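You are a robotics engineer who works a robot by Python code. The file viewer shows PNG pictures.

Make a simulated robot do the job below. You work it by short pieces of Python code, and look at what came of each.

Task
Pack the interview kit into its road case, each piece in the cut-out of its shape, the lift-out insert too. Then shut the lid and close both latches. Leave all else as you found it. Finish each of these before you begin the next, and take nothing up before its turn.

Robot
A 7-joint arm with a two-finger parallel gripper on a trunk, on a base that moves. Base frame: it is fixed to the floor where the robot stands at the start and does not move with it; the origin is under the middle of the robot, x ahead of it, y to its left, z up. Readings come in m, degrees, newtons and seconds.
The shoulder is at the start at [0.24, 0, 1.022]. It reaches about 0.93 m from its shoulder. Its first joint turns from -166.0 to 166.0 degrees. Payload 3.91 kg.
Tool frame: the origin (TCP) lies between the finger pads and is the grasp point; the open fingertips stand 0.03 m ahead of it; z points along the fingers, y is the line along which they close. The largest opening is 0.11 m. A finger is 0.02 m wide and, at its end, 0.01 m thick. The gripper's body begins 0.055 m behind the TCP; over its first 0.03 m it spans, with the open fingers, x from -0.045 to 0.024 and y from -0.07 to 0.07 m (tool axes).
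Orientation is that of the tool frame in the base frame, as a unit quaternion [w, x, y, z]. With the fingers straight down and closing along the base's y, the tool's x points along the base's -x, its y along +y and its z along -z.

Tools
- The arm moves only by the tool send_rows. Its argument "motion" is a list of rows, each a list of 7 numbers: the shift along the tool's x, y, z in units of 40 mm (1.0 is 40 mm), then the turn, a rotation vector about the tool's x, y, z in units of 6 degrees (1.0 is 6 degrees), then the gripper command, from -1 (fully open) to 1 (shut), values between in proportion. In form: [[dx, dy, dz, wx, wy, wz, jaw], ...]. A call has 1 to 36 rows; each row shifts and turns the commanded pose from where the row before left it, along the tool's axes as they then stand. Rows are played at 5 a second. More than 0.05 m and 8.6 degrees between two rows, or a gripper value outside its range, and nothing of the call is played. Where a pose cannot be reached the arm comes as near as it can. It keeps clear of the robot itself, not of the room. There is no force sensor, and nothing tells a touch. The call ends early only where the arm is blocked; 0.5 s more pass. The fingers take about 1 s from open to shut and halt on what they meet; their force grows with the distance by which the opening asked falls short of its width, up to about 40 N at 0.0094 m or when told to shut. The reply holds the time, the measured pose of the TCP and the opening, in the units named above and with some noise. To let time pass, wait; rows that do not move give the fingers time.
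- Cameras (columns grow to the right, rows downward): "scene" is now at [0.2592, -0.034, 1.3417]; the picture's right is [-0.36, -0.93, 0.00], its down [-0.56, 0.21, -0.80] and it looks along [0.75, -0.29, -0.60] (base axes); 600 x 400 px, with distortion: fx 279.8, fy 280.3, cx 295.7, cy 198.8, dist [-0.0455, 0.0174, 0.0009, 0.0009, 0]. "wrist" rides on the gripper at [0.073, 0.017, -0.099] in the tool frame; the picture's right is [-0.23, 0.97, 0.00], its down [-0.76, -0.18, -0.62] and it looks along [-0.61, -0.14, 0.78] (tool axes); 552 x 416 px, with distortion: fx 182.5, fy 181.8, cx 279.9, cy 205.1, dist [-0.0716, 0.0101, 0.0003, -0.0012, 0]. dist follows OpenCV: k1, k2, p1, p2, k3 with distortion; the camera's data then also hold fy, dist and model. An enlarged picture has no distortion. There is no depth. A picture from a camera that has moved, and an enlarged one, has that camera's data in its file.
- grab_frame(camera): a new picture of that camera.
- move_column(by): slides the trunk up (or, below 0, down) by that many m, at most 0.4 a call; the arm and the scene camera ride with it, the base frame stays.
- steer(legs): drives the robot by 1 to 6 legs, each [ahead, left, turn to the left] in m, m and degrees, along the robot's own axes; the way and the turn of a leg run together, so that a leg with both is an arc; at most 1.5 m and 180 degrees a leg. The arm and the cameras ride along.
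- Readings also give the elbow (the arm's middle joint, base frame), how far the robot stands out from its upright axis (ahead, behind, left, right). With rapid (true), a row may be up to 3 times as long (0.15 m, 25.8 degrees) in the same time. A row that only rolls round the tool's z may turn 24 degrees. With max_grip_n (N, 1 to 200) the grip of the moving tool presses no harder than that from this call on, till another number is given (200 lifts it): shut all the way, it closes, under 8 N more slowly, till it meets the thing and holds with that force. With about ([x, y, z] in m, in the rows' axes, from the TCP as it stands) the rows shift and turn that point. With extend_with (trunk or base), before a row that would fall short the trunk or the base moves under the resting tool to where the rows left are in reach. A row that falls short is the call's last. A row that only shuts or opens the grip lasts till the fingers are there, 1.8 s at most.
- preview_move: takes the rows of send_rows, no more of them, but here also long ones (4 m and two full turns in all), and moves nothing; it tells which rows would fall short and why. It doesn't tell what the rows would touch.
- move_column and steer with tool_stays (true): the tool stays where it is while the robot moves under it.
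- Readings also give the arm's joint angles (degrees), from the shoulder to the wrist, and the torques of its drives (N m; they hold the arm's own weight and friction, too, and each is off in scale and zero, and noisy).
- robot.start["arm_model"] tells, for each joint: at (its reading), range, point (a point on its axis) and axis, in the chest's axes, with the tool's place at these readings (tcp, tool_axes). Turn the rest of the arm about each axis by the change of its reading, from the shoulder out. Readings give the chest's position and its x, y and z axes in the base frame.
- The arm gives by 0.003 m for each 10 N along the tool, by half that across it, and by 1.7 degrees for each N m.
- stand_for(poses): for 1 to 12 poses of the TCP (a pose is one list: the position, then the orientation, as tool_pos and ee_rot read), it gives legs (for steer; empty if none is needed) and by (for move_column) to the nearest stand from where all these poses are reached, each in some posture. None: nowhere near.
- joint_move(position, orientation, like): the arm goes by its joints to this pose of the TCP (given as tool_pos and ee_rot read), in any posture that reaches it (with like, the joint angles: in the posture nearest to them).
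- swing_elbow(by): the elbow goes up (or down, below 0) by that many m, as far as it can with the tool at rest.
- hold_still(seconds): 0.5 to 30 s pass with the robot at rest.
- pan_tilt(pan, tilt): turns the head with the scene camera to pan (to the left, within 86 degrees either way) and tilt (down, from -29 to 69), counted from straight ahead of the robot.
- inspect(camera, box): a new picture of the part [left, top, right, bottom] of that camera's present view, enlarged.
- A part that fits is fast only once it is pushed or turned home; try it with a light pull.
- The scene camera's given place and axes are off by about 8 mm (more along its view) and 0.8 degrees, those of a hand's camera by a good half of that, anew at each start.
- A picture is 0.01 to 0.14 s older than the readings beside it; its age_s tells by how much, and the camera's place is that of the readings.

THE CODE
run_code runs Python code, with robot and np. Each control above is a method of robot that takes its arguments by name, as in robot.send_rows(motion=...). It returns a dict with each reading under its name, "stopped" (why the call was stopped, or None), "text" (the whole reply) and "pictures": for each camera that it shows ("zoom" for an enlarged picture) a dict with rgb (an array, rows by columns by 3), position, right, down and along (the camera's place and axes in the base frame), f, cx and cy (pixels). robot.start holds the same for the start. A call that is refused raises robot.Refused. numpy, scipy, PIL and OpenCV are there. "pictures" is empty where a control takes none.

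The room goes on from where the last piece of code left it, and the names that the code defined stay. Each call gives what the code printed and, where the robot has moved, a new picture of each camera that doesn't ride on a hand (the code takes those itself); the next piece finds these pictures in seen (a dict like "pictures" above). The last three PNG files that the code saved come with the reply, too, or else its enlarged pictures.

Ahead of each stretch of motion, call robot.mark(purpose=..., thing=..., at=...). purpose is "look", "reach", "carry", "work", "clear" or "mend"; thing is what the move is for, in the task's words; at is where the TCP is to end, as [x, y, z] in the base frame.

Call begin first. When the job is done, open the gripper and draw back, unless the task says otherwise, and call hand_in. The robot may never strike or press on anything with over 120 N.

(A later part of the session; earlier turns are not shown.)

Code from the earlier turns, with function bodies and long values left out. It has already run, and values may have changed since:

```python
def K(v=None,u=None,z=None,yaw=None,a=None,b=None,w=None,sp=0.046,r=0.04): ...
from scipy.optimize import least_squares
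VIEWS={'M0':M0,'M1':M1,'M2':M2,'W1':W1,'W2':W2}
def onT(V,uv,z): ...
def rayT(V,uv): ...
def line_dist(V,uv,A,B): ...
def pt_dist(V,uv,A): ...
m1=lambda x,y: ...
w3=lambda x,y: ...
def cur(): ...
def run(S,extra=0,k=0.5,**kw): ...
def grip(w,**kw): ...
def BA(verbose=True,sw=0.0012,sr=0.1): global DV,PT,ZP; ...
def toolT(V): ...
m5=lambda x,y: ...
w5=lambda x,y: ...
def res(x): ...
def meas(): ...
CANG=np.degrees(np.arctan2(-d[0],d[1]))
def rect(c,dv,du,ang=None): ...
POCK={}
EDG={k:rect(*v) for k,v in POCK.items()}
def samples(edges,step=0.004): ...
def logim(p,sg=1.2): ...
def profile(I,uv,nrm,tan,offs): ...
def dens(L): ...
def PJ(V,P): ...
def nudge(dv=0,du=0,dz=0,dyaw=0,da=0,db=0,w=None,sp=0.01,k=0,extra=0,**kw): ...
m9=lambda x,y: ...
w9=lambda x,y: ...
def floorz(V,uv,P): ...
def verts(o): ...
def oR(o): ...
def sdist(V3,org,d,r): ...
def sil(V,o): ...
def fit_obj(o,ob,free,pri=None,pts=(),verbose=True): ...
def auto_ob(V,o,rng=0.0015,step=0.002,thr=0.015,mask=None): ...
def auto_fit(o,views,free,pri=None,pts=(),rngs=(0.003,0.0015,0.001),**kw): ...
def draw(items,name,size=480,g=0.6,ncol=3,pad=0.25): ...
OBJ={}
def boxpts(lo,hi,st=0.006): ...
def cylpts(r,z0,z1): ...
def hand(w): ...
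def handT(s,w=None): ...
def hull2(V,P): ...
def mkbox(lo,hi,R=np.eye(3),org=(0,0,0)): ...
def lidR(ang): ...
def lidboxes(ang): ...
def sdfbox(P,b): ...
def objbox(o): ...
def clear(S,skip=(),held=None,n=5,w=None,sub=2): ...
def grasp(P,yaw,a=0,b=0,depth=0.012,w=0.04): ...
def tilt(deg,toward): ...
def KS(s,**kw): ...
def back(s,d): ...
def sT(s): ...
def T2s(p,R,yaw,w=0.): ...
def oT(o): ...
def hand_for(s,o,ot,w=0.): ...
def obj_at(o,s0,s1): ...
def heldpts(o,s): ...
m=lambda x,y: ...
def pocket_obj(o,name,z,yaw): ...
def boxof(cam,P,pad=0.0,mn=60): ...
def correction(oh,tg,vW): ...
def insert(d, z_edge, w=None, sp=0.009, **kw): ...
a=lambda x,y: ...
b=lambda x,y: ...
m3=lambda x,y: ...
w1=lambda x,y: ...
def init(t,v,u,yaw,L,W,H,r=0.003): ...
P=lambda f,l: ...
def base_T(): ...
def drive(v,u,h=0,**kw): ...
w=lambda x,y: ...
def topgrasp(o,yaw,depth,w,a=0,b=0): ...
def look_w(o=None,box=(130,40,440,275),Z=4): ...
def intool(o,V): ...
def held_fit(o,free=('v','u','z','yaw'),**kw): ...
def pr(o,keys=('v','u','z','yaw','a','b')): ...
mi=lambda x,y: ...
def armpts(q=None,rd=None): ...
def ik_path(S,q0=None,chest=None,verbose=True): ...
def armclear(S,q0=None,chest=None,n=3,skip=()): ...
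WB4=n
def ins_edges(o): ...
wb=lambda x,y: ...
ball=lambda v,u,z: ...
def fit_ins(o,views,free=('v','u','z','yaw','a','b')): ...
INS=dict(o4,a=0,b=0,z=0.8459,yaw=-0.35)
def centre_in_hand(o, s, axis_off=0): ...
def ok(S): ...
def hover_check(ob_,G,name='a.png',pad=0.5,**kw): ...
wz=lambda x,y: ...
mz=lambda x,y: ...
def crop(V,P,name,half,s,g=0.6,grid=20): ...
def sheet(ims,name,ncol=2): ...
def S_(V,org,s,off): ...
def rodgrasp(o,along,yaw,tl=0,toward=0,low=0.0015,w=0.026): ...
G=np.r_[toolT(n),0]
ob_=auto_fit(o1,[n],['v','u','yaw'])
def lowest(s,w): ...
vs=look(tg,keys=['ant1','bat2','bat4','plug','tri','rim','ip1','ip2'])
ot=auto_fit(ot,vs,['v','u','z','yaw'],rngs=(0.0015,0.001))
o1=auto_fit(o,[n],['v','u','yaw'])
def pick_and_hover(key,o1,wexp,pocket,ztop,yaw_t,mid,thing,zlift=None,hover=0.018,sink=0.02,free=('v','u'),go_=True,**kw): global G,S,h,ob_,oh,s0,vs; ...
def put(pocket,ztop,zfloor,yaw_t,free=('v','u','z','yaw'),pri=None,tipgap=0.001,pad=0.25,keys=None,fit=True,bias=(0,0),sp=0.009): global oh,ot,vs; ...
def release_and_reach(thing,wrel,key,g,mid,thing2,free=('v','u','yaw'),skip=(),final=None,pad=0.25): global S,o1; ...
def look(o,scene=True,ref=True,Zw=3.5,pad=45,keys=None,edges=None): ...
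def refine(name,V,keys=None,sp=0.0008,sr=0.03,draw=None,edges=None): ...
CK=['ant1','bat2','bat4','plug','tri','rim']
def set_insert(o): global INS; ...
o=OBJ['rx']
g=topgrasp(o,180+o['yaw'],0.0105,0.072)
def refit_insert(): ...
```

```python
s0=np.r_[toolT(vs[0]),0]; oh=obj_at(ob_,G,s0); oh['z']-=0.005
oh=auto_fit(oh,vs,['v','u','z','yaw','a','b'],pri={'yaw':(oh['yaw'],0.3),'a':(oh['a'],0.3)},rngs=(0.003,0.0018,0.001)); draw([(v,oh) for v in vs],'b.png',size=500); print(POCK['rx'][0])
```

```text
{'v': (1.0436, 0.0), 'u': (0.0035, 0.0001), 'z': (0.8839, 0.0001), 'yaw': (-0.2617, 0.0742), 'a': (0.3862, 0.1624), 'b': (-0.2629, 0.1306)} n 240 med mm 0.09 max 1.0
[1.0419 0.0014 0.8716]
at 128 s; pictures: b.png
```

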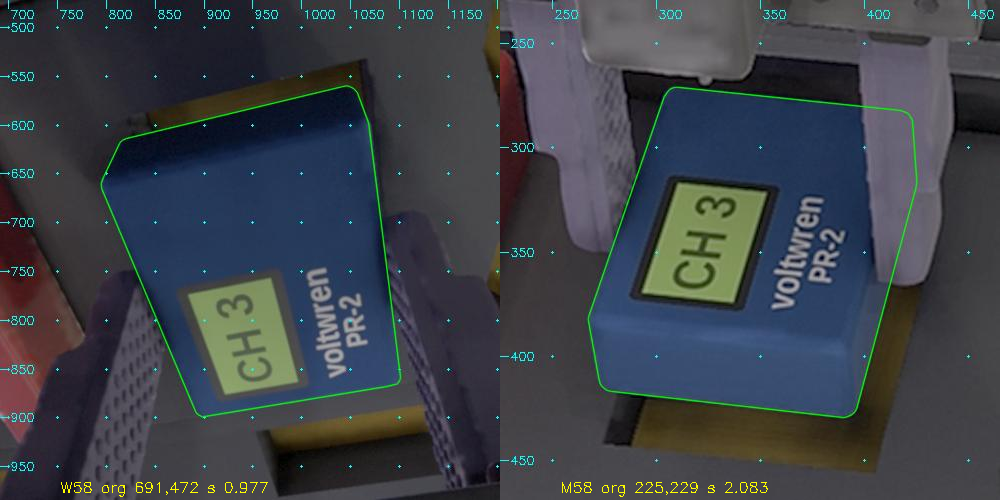

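```python
put('rx',0.8716,0.8545,INS['yaw'],fit=False,tipgap=0.0028)
```

```text
tip above bottom 0.0172 drop 0.0027
delta mm [ -1.5  -1.8 -26.7] deg [ 0.15 -0.39  0.26]
t 128.9 rows 4 at [  1.0431  -0.0005   0.9054 179.8874  -0.0208   0.5218] err mm [ 1.  -0.7 -0.1] deg [-0.12 -0.    0.1 ] width 0.0551 
  q [-33.4, 102.4, 106.8, 93.8, 77.9, 73.2, -31.5] elbow [0.731 0.152 1.209] tau [-0.04, 18.9, -8.92, 0.18, -0.02, -0.09, -0.05]
W59 edges 245 of 266 med mm 0.09 d [-0.0013 -0.      0.0004  0.0007 -0.002   0.0309]
M59 edges 337 of 370 med mm 0.12 d [-0.     -0.0001  0.0001  0.0053  0.0027 -0.002 ]
{'v': 1.0425, 'u': 0.0003, 'z': 0.8575, 'yaw': -0.2158, 'a': -0.1658, 'b': 0.2496}
pocket [1.0419 0.0014 0.8716] z aim 0.8572 dtau -0.24
at 129 s; pictures: scene, a.png
```

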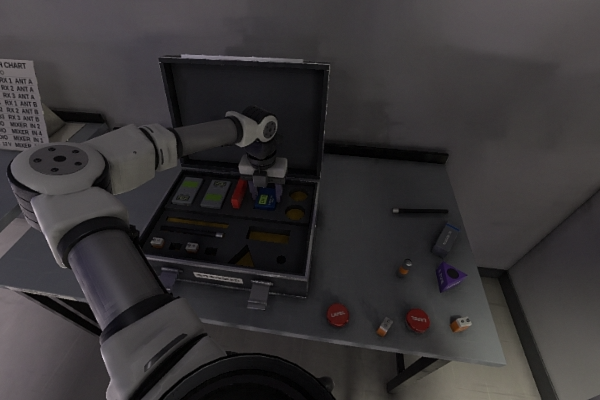

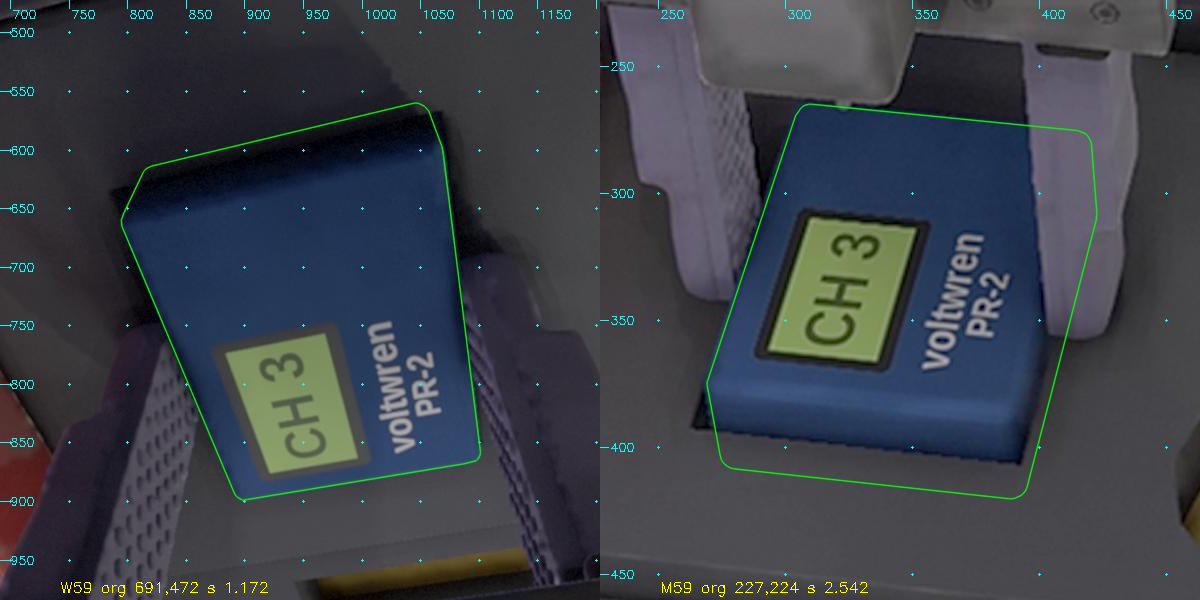

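```python
OBJ['rx']=pocket_obj(ot,'rx',0.8545,INS['yaw']); EDG.pop('irx')
OBJ['ant2'].update(L=0.169,W=0.013,H=0.013,yaw=96.1); o=OBJ['ant2']=auto_fit(OBJ['ant2'],['MI','MA',WB4],['v','u','yaw'],rngs=(0.0015,0.001))
g=rodgrasp(o,0.0,o['yaw'],18,o['yaw'],low=0.002); print(g)
release_and_reach('receiver',0.063,'ant2',g,lambda c,g:[K(z=0.935,sp=0.03,r=0.01),K(1.035,-0.02,0.965,174,r=0.025),K(1.02,-0.27,0.95,120,-10,0,0.03,r=0.08),KS(back(g,0.08),r=0.04)],'second antenna',pad=0.1,final=[KS(back(g,0.022),r=0.01),KS(g,sp=0.012)])
```

```text
{'v': (1.1365, 0.0), 'u': (-0.4483, 0.0001), 'yaw': (96.2476, 0.03)} n 521 med mm 0.33 max 1.4
[  1.1354  -0.4391   0.8112  96.2476 -17.8931  -1.9588   0.026 ]
clear: [(('fing', 'table'), 2.0, 15.0), (('fing', 'ant2'), 6.5, 14.5), (('fing', 'rx'), 13.6, 0.0), (('fing', 'ihandle'), 18.5, 0.0), (('fing', 'insert'), 20.1, 0.0)]
ik end q [20. 81. 98. 54. 81. 64. 38.] max err 0.0002
arm: [(('fore', 'lidF'), 107, 2), (('elbow', 'caseR'), 107, 16), (('fore', 'lidlip'), 109, 2)] elbow end [ 0.873 -0.131  1.081]
OK
grip: t 129.7 width 0.0633 at [  1.043   -0.0005   0.9055 179.8942  -0.024    0.5133] 
t 133.5 rows 16 at [  1.1358  -0.4372   0.8128  96.0403 -17.8794  -2.0583] err mm [0.3 1.8 1.6] deg [-0.21  0.01 -0.1 ] width 0.0259 
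  q [19.2, 81.2, 98.3, 54.6, 81.4, 63.5, 37.9] elbow [ 0.874 -0.129  1.083] tau [0.12, 23.24, -7.47, 2.04, -0.31, -0.32, -0.05]
{'v': (1.1346, 0.0), 'u': (-0.4484, 0.0001), 'yaw': (96.4989, 0.0378)} n 176 med mm 0.12 max 0.9
top centre in tool mm [ 1.2  1.8 31.2] yaw obj-tool 0.35
C61 edges 487 of 654 med mm 0.1 d [-0.0001 -0.0001  0.0003  0.0071  0.005  -0.0143]
at 134 s; pictures: scene, a.png, b.png
```

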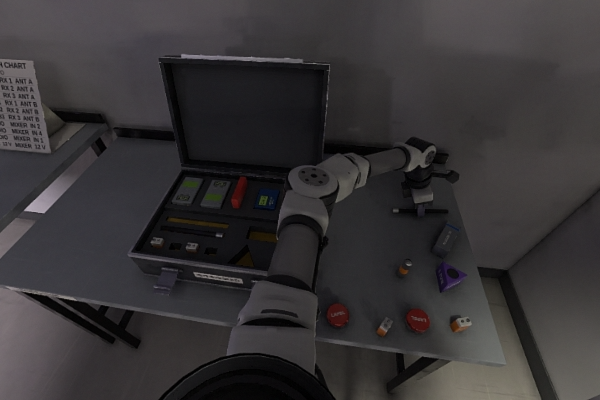

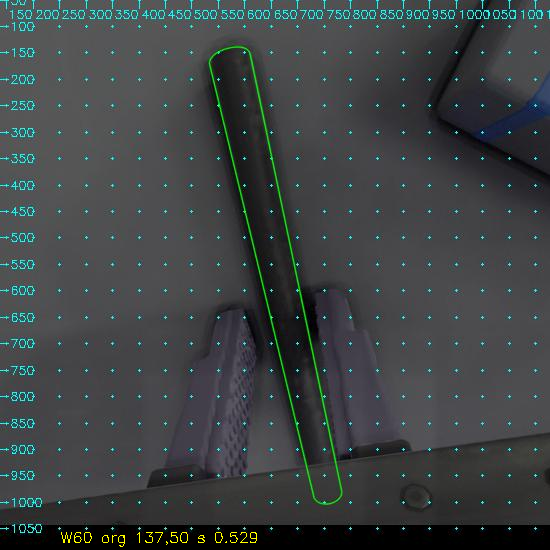

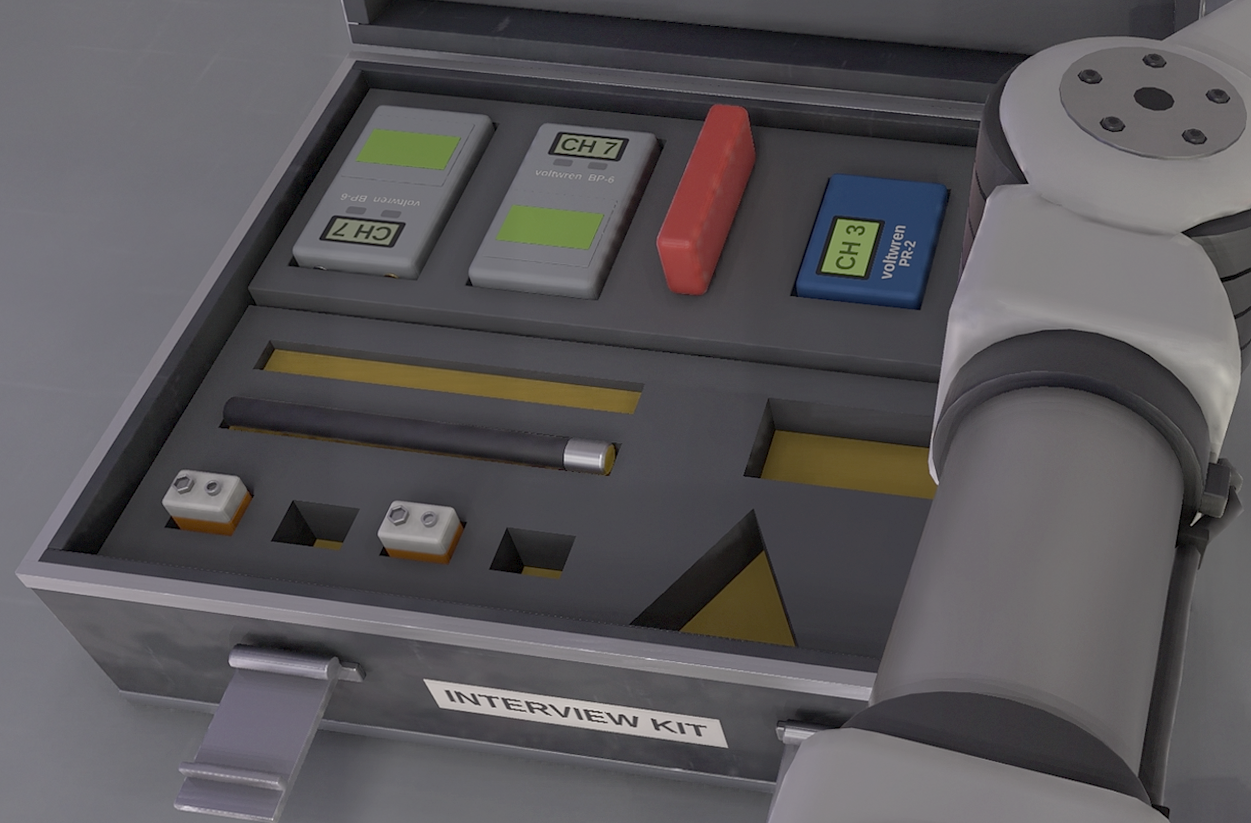

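```python
nudge(-0.0012,0,-0.0018,w=0.018)
pick_and_hover('ant2',o1,0.012,'ant1',0.8628,90+CANG,lambda c,h:[K(c[0]-0.002,c[1]+0.002,c[2]+0.02,sp=0.02,r=0.01),K(1.08,-0.41,0.93,r=0.05),K(0.95,-0.2,0.955,r=0.08),KS(h,z=0.955,r=0.025)],'second antenna',hover=0.02,sink=0.002,free=('v','u','yaw'),pad=0.1)
```

```text
t 134.2 rows 1 at [  1.1344  -0.4388   0.8122  96.0285 -17.8672  -2.0846] err mm [-0.  -0.7  2. ] deg [-0.12  0.02 -0.08] width 0.0181 
  q [19.1, 81.2, 98.4, 55.0, 81.6, 63.3, 37.5] elbow [ 0.876 -0.129  1.084] tau [0.47, 21.96, -7.53, 1.55, -0.38, -0.22, 0.05]
grip: t 135.0 width 0.0122 at [  1.1343  -0.4388   0.8123  96.0299 -17.8659  -2.0805] 
{'v': (1.1357, 0.0), 'u': (-0.4481, 0.0001), 'yaw': (96.4495, 0.0417)} n 164 med mm 0.27 max 1.2
top centre in tool mm [ 0.6 -0.3 29.6] yaw obj-tool 0.33
hover [  0.9469   0.1802   0.9173  89.507  -17.9493   0.0213   0.    ]
clear: [(('held', 'table'), 13.9, 0.0), (('fing', 'table'), 16.8, 0.0), (('fing', 'ant1'), 18.0, 18.0), (('fing', 'insert'), 18.2, 18.0), (('held', 'caseL'), 19.0, 18.0)]
ik end q [-59.  89.  94.  87.  72.  86.  89.] max err 0.0002
arm: [(('elbow', 'caseR'), 106, 0), (('elbow', 'lidR'), 121, 0), (('elbow', 'insert'), 122, 0)] elbow end [0.586 0.225 1.136]
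OK
t 139.2 rows 19 at [  0.9478   0.1789   0.9161  89.7628 -17.9578   0.0716] err mm [ 0.9 -1.3 -1.2] deg [ 0.26 -0.01  0.05] width 0.0122 
  q [-59.5, 89.1, 93.8, 87.3, 72.7, 85.5, 88.7] elbow [0.589 0.226 1.136] tau [0.82, 19.47, -9.52, 1.53, -0.41, -0.08, -0.03]
W63 edges 192 of 218 med mm 0.17 d [-0.      0.0004  0.0005  0.001  -0.0462  0.0077]
M63 edges 367 of 406 med mm 0.1 d [-0.0001 -0.0001  0.0004 -0.0014  0.0035 -0.002 ]
{'v': 0.9483, 'u': 0.1694, 'z': 0.8815, 'yaw': 90.1283, 'a': -0.0025, 'b': 0.1706}
[0.9471 0.1705 0.8628]
at 139 s; pictures: scene, a.png
```

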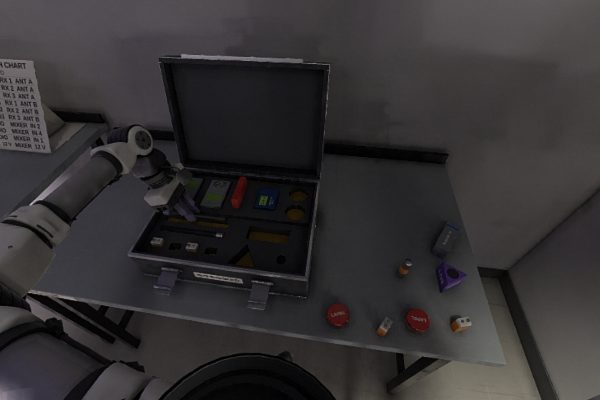

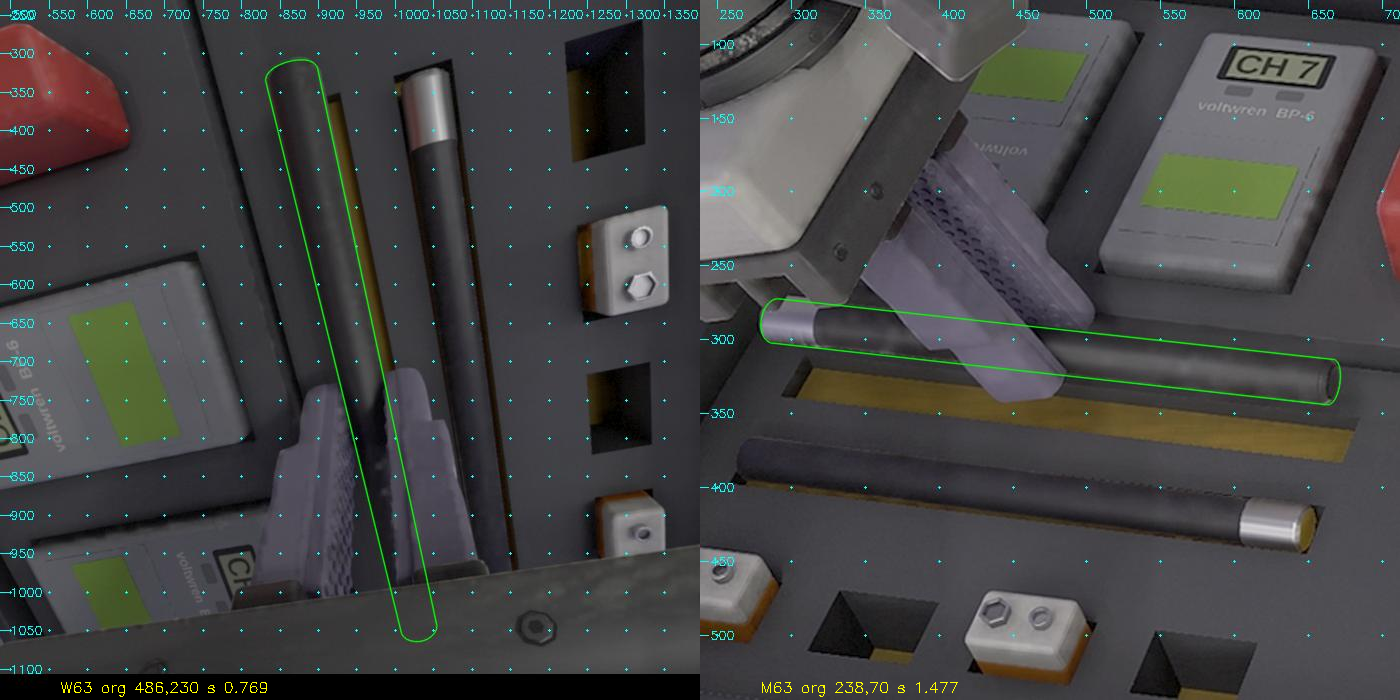

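```python
put('ant1',0.8628,0.857,90+CANG,free=('v','u','z','yaw','a'),pri={'yaw':(oh['yaw'],0.5)},tipgap=0.0028,pad=0.1,sp=0.008)
ot=auto_fit(ot,vs,['v','u','z','yaw'],rngs=(0.0015,0.001))
```

```text
{'v': (0.948, 0.0), 'u': (0.1697, 0.0001), 'z': (0.8819, 0.0001), 'yaw': (89.7129, 0.0395), 'a': (-0.1662, 0.0773)} n 328 med mm 0.11 max 1.0
tip above bottom 0.0025 drop 0.0061
delta mm [ -1.    0.6 -18.7] deg [ 0.09  0.17 -0.2 ]
t 140.3 rows 3 at [  0.946    0.1802   0.8987  89.8467 -18.0017  -0.0148] err mm [-0.4 -0.   0.7] deg [ 0.12 -0.21  0.14] width 0.0122 
  q [-59.7, 87.8, 95.0, 87.3, 73.9, 84.2, 89.2] elbow [0.585 0.226 1.125] tau [0.28, 18.74, -9.17, 1.28, -0.43, 0.03, 0.03]
W64 edges 180 of 191 med mm 0.1 d [-0.     -0.0003  0.0014 -0.0043 -0.0197 -0.0098]
M64 edges 379 of 416 med mm 0.1 d [-0.0002 -0.0001  0.0005 -0.0037  0.0036  0.0091]
{'v': 0.9462, 'u': 0.1703, 'z': 0.8632, 'yaw': 89.7666, 'a': -0.2431, 'b': 0.0443}
pocket [0.9471 0.1705 0.8628] z aim 0.8631 dtau -0.73
{'v': (0.9461, 0.0), 'u': (0.17, 0.0001), 'z': (0.8643, 0.0001), 'yaw': (89.6556, 0.0295)} n 312 med mm 0.16 max 1.0
at 140 s; pictures: scene, a.png
```

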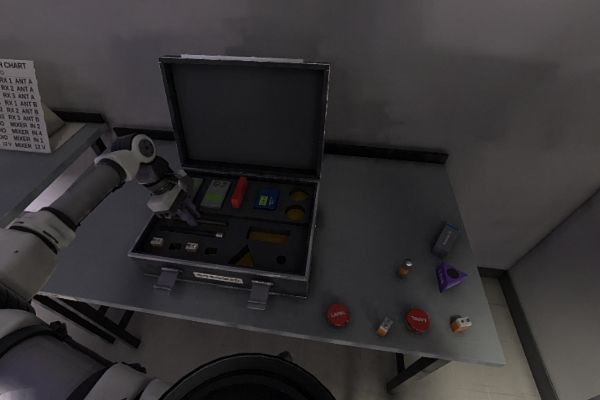

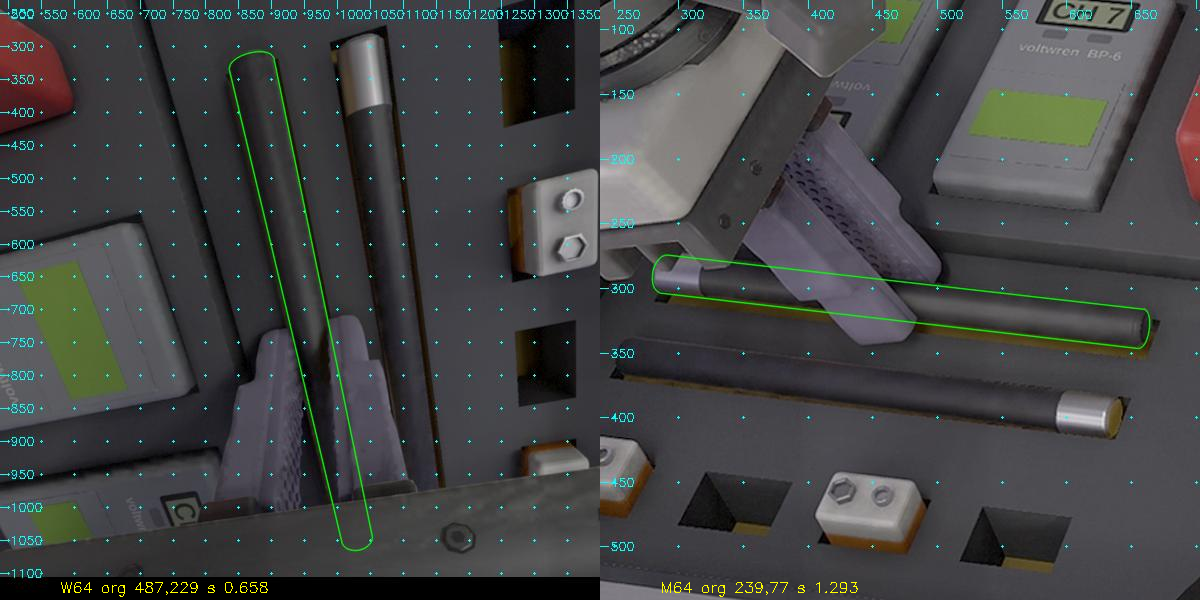

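```python
OBJ['ant2']=pocket_obj(ot,'ant1',0.857,90+CANG); EDG.pop('ant1'); CK=['bat2','bat4','plug','tri','rim','round']
t_=np.linspace(0,2*np.pi,25)
rp=onT('W2',np.array([680,0])+np.array([(580,780),(595,735),(635,711),(680,717),(715,750),(739,800),(741,850),(722,890),(685,906),(640,897),(605,865),(585,822)])/2,0.8628); s=least_squares(lambda x:np.linalg.norm(rp[:,:2]-x[:2],axis=1)-x[2],[.868,-.069,.011]); print(s.x,(s.fun*1000).round(1),PT['F_round'])
POCK['round']=(np.r_[(s.x[:2]+PT['F_round'][:2])/2,0.8628],2*s.x[2],2*s.x[2]); EDG['round']=POCK['round'][0]+np.c_[np.cos(t_),np.sin(t_),0*t_]*s.x[2]
o=OBJ['plug']; g=topgrasp(o,180+o['yaw'],0.0135,0.054)
release_and_reach('second antenna',0.019,'plug',g,lambda c,g:[KS(back(c,0.03),sp=0.03,r=0.01),K(0.945,0.16,0.955,95,-14,0,r=0.03),K(0.97,-0.25,0.955,130,0,0,0.054,r=0.1),KS(g,z=0.92,r=0.045)],'plug-on transmitter')
```

```text
[ 0.8687 -0.0686  0.0116] [-0.  -0.1 -0.1  0.3 -0.  -0.  -0.   0.  -0.2  0.1  0.1 -0. ] [ 0.8686 -0.0689  0.8628]
clear: [(('fing', 'plug'), 8.2, 18.0), (('fing', 'ant2'), 12.5, 0.0), (('fing', 'ant1'), 13.1, 0.0), (('fing', 'insert'), 13.7, 0.0), (('fing', 'foamF'), 19.4, 0.0)]
ik end q [ 29.  91. 110.  67.  81.  73. -38.] max err 0.0001
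arm: [(('fore', 'caseL'), 164, 0), (('fore', 'caseF'), 172, 0), (('fore', 'lidR'), 173, 9)] elbow end [ 0.873 -0.189  1.139]
OK
grip: t 141.0 width 0.0193 at [  0.946    0.1801   0.8984  89.8482 -17.9905  -0.0234] 
t 145.4 rows 20 at [  1.0286  -0.5009   0.8323 149.1894  -0.3608   0.0413] err mm [-1.2 -2.5  0.2] deg [-0.11 -0.36  0.04] width 0.0532 
  q [28.8, 90.6, 108.4, 67.0, 81.9, 73.1, -38.6] elbow [ 0.874 -0.191  1.139] tau [0.03, 22.17, -7.66, 0.93, -0.08, -0.07, -0.1]
{'v': (1.029, 0.0001), 'u': (-0.4989, 0.0), 'yaw': (-30.6584, 0.0621)} n 157 med mm 0.17 max 0.5
top centre in tool mm [-1.8 -1.6 17.2] yaw obj-tool 0.11
C66 edges 520 of 584 med mm 0.1 d [-0.0001 -0.      0.0001  0.0093  0.0113 -0.0085]
at 145 s; pictures: scene, a.png, b.png
```

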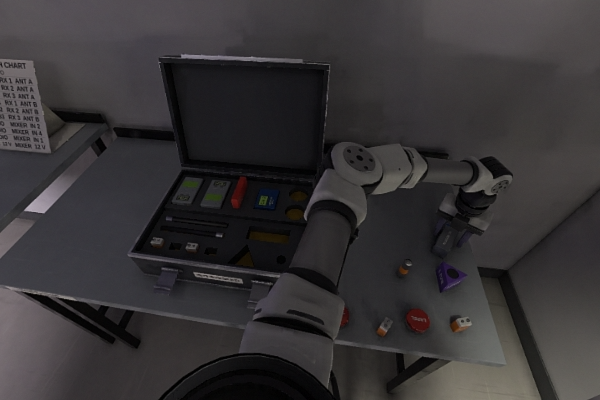

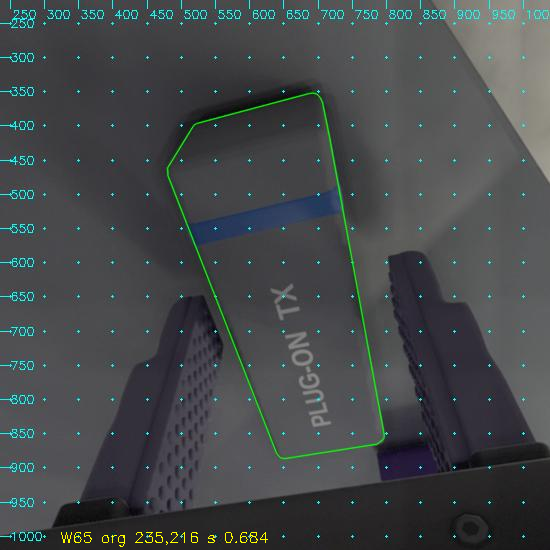

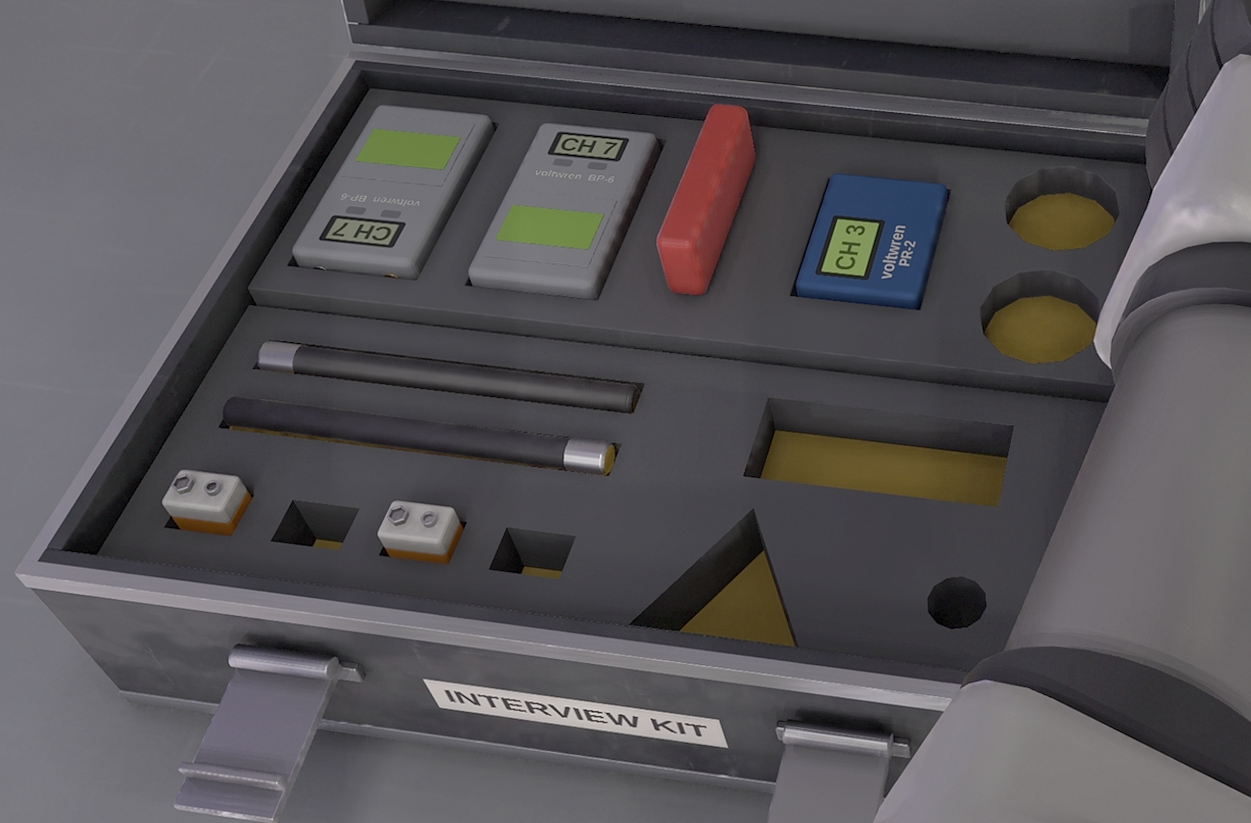

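```python
pick_and_hover('plug',o1,0.0372,'plug',0.8628,-90+CANG,lambda c,h:[K(z=c[2]+0.015,sp=0.015,r=0.008),K(1.01,-0.48,0.96,142,r=0.06),KS(h,z=0.975,r=0.03)],'plug-on transmitter',hover=0.018,sink=0.024,pad=0.25)
```

```text
grip: t 146.8 width 0.0374 at [  1.0281  -0.5003   0.8334 149.1798  -0.2506  -0.0058] 
{'v': (1.0273, 0.0001), 'u': (-0.5002, 0.0)} n 154 med mm 0.21 max 0.8
top centre in tool mm [-1.5 -0.2 17.9] yaw obj-tool -0.0
hover [ 0.9345 -0.0255  0.9367 89.8332 -0.1764  0.2142  0.    ]
clear: [(('held', 'table'), 12.2, 0.0), (('held', 'foamF'), 18.0, 15.0), (('held', 'insert'), 23.1, 15.0), (('held', 'flag'), 30.0, 1.5), (('held', 'caseR'), 30.8, 9.5)]
ik end q [-47. 101.  97. 118.  83.  79.  46.] max err 0.0003
arm: [(('elbow', 'caseR'), 181, 0), (('fore', 'lidR'), 184, 11), (('elbow', 'caseF'), 185, 0)] elbow end [0.657 0.197 1.206]
OK
t 150.4 rows 16 at [ 0.9331 -0.0247  0.9382 89.7248 -0.1203  0.0908] err mm [-1.4  0.7  1.5] deg [-0.11  0.06 -0.12] width 0.0374 
  q [-47.8, 100.9, 96.6, 118.4, 83.3, 79.0, 46.0] elbow [0.654 0.198 1.208] tau [0.84, 15.92, -9.47, 1.12, -0.14, 0.02, -0.04]
W68 edges 313 of 357 med mm 0.05 d [-0.001   0.0003  0.0003 -0.0036  0.0014  0.0034]
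M68 edges 380 of 430 med mm 0.1 d [-0.     -0.0002  0.0002 -0.0006  0.0036  0.0024]
{'v': 0.9345, 'u': -0.0236, 'z': 0.8817, 'yaw': -90.2564, 'a': 0.0305, 'b': -0.1003}
[ 0.9347 -0.024   0.8628]
at 150 s; pictures: scene, a.png
```

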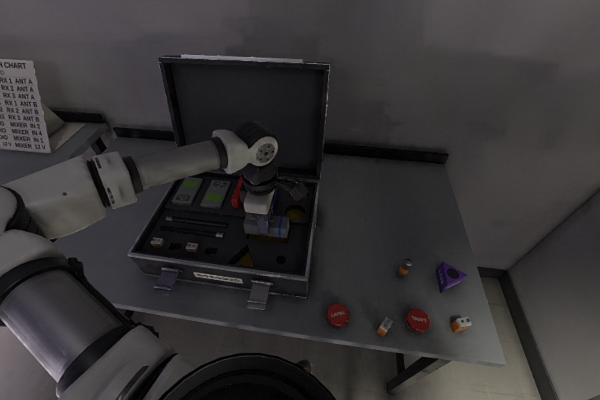

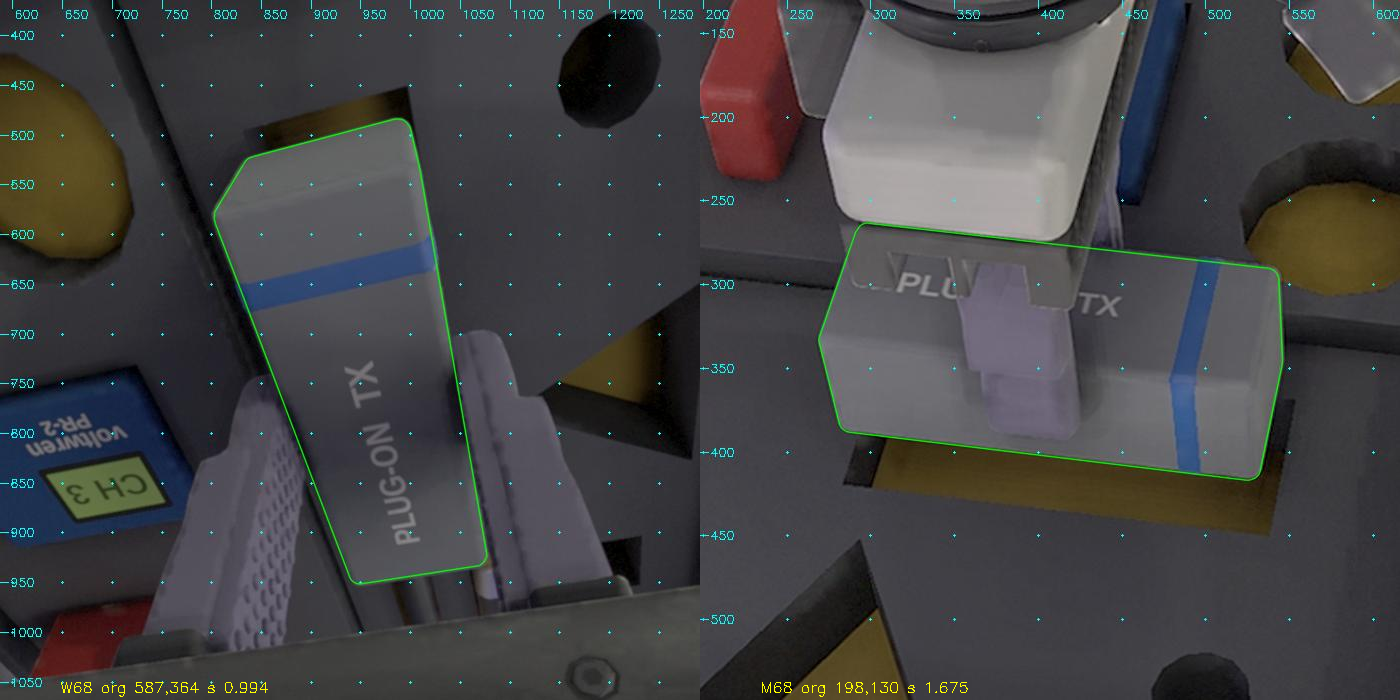

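```python
put('plug',0.8628,0.839,-90+CANG,tipgap=0.0028)
T3=np.array([PT[k] for k in('F_triA','F_triFR','F_triFL')]); print(T3,T3.mean(0),np.linalg.norm(T3-np.roll(T3,1,0),axis=1))
o=OBJ['flag']; print(o)
sheet([crop('MA',[o['v'],o['u'],0.81],'',120,3),crop('W23',[o['v'],o['u'],0.81],'',120,3),crop('M3',[o['v'],o['u'],0.81],'',120,3),crop('M23',[o['v'],o['u'],0.81],'',120,3)],'b.png')
```

```text
{'v': (0.9342, 0.0), 'u': (-0.024, 0.0), 'z': (0.8828, 0.0001), 'yaw': (-90.0503, 0.0468)} n 313 med mm 0.12 max 1.0
tip above bottom 0.0248 drop 0.0018
delta mm [  0.5  -0.1 -42. ] deg [-0.12 -0.03  0.1 ]
t 151.8 rows 5 at [ 0.9342 -0.0252  0.8961 89.773  -0.097   0.1561] err mm [-0.2 -0.1  0.6] deg [ 0.11  0.08 -0.1 ] width 0.0374 
  q [-46.7, 97.9, 101.6, 118.0, 88.2, 76.1, 45.0] elbow [0.661 0.198 1.187] tau [0.44, 15.19, -9.35, 1.21, 0.01, 0.0, 0.01]
W69 edges 241 of 281 med mm 0.1 d [ 0.0003 -0.0009 -0.0003  0.018  -0.0175  0.0191]
M69 edges 305 of 350 med mm 0.1 d [-0.     -0.0001  0.0001  0.0016  0.0028  0.0107]
{'v': 0.9345, 'u': -0.025, 'z': 0.8406, 'yaw': -89.9783, 'a': 0.1462, 'b': -0.0389}
pocket [ 0.9347 -0.024   0.8628] z aim 0.8408 dtau -0.73
[[ 0.8996  0.0211  0.8628]
 [ 0.8416 -0.0124  0.8628]
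 [ 0.8418  0.0545  0.8628]] [0.861  0.0211 0.8628] [0.0668 0.0669 0.0669]
{'t': 'tri', 'v': np.float64(0.9080800272516009), 'u': np.float64(-0.47781649365786094), 'z': 0.7776, 'yaw': np.float64(-89.96098252601918), 'L': np.float64(0.06223946424157828), 'W': 0.064, 'H': np.float64(0.05022205634569648), 'r': 0.0015}
MA org [np.int64(2028), np.int64(708)] s 3
W23 org [np.int64(1232), np.int64(571)] s 3
M3 org [np.int64(1701), np.int64(969)] s 3
M23 org [np.int64(1913), np.int64(1032)] s 3
at 152 s; pictures: scene, a.png, b.png
```

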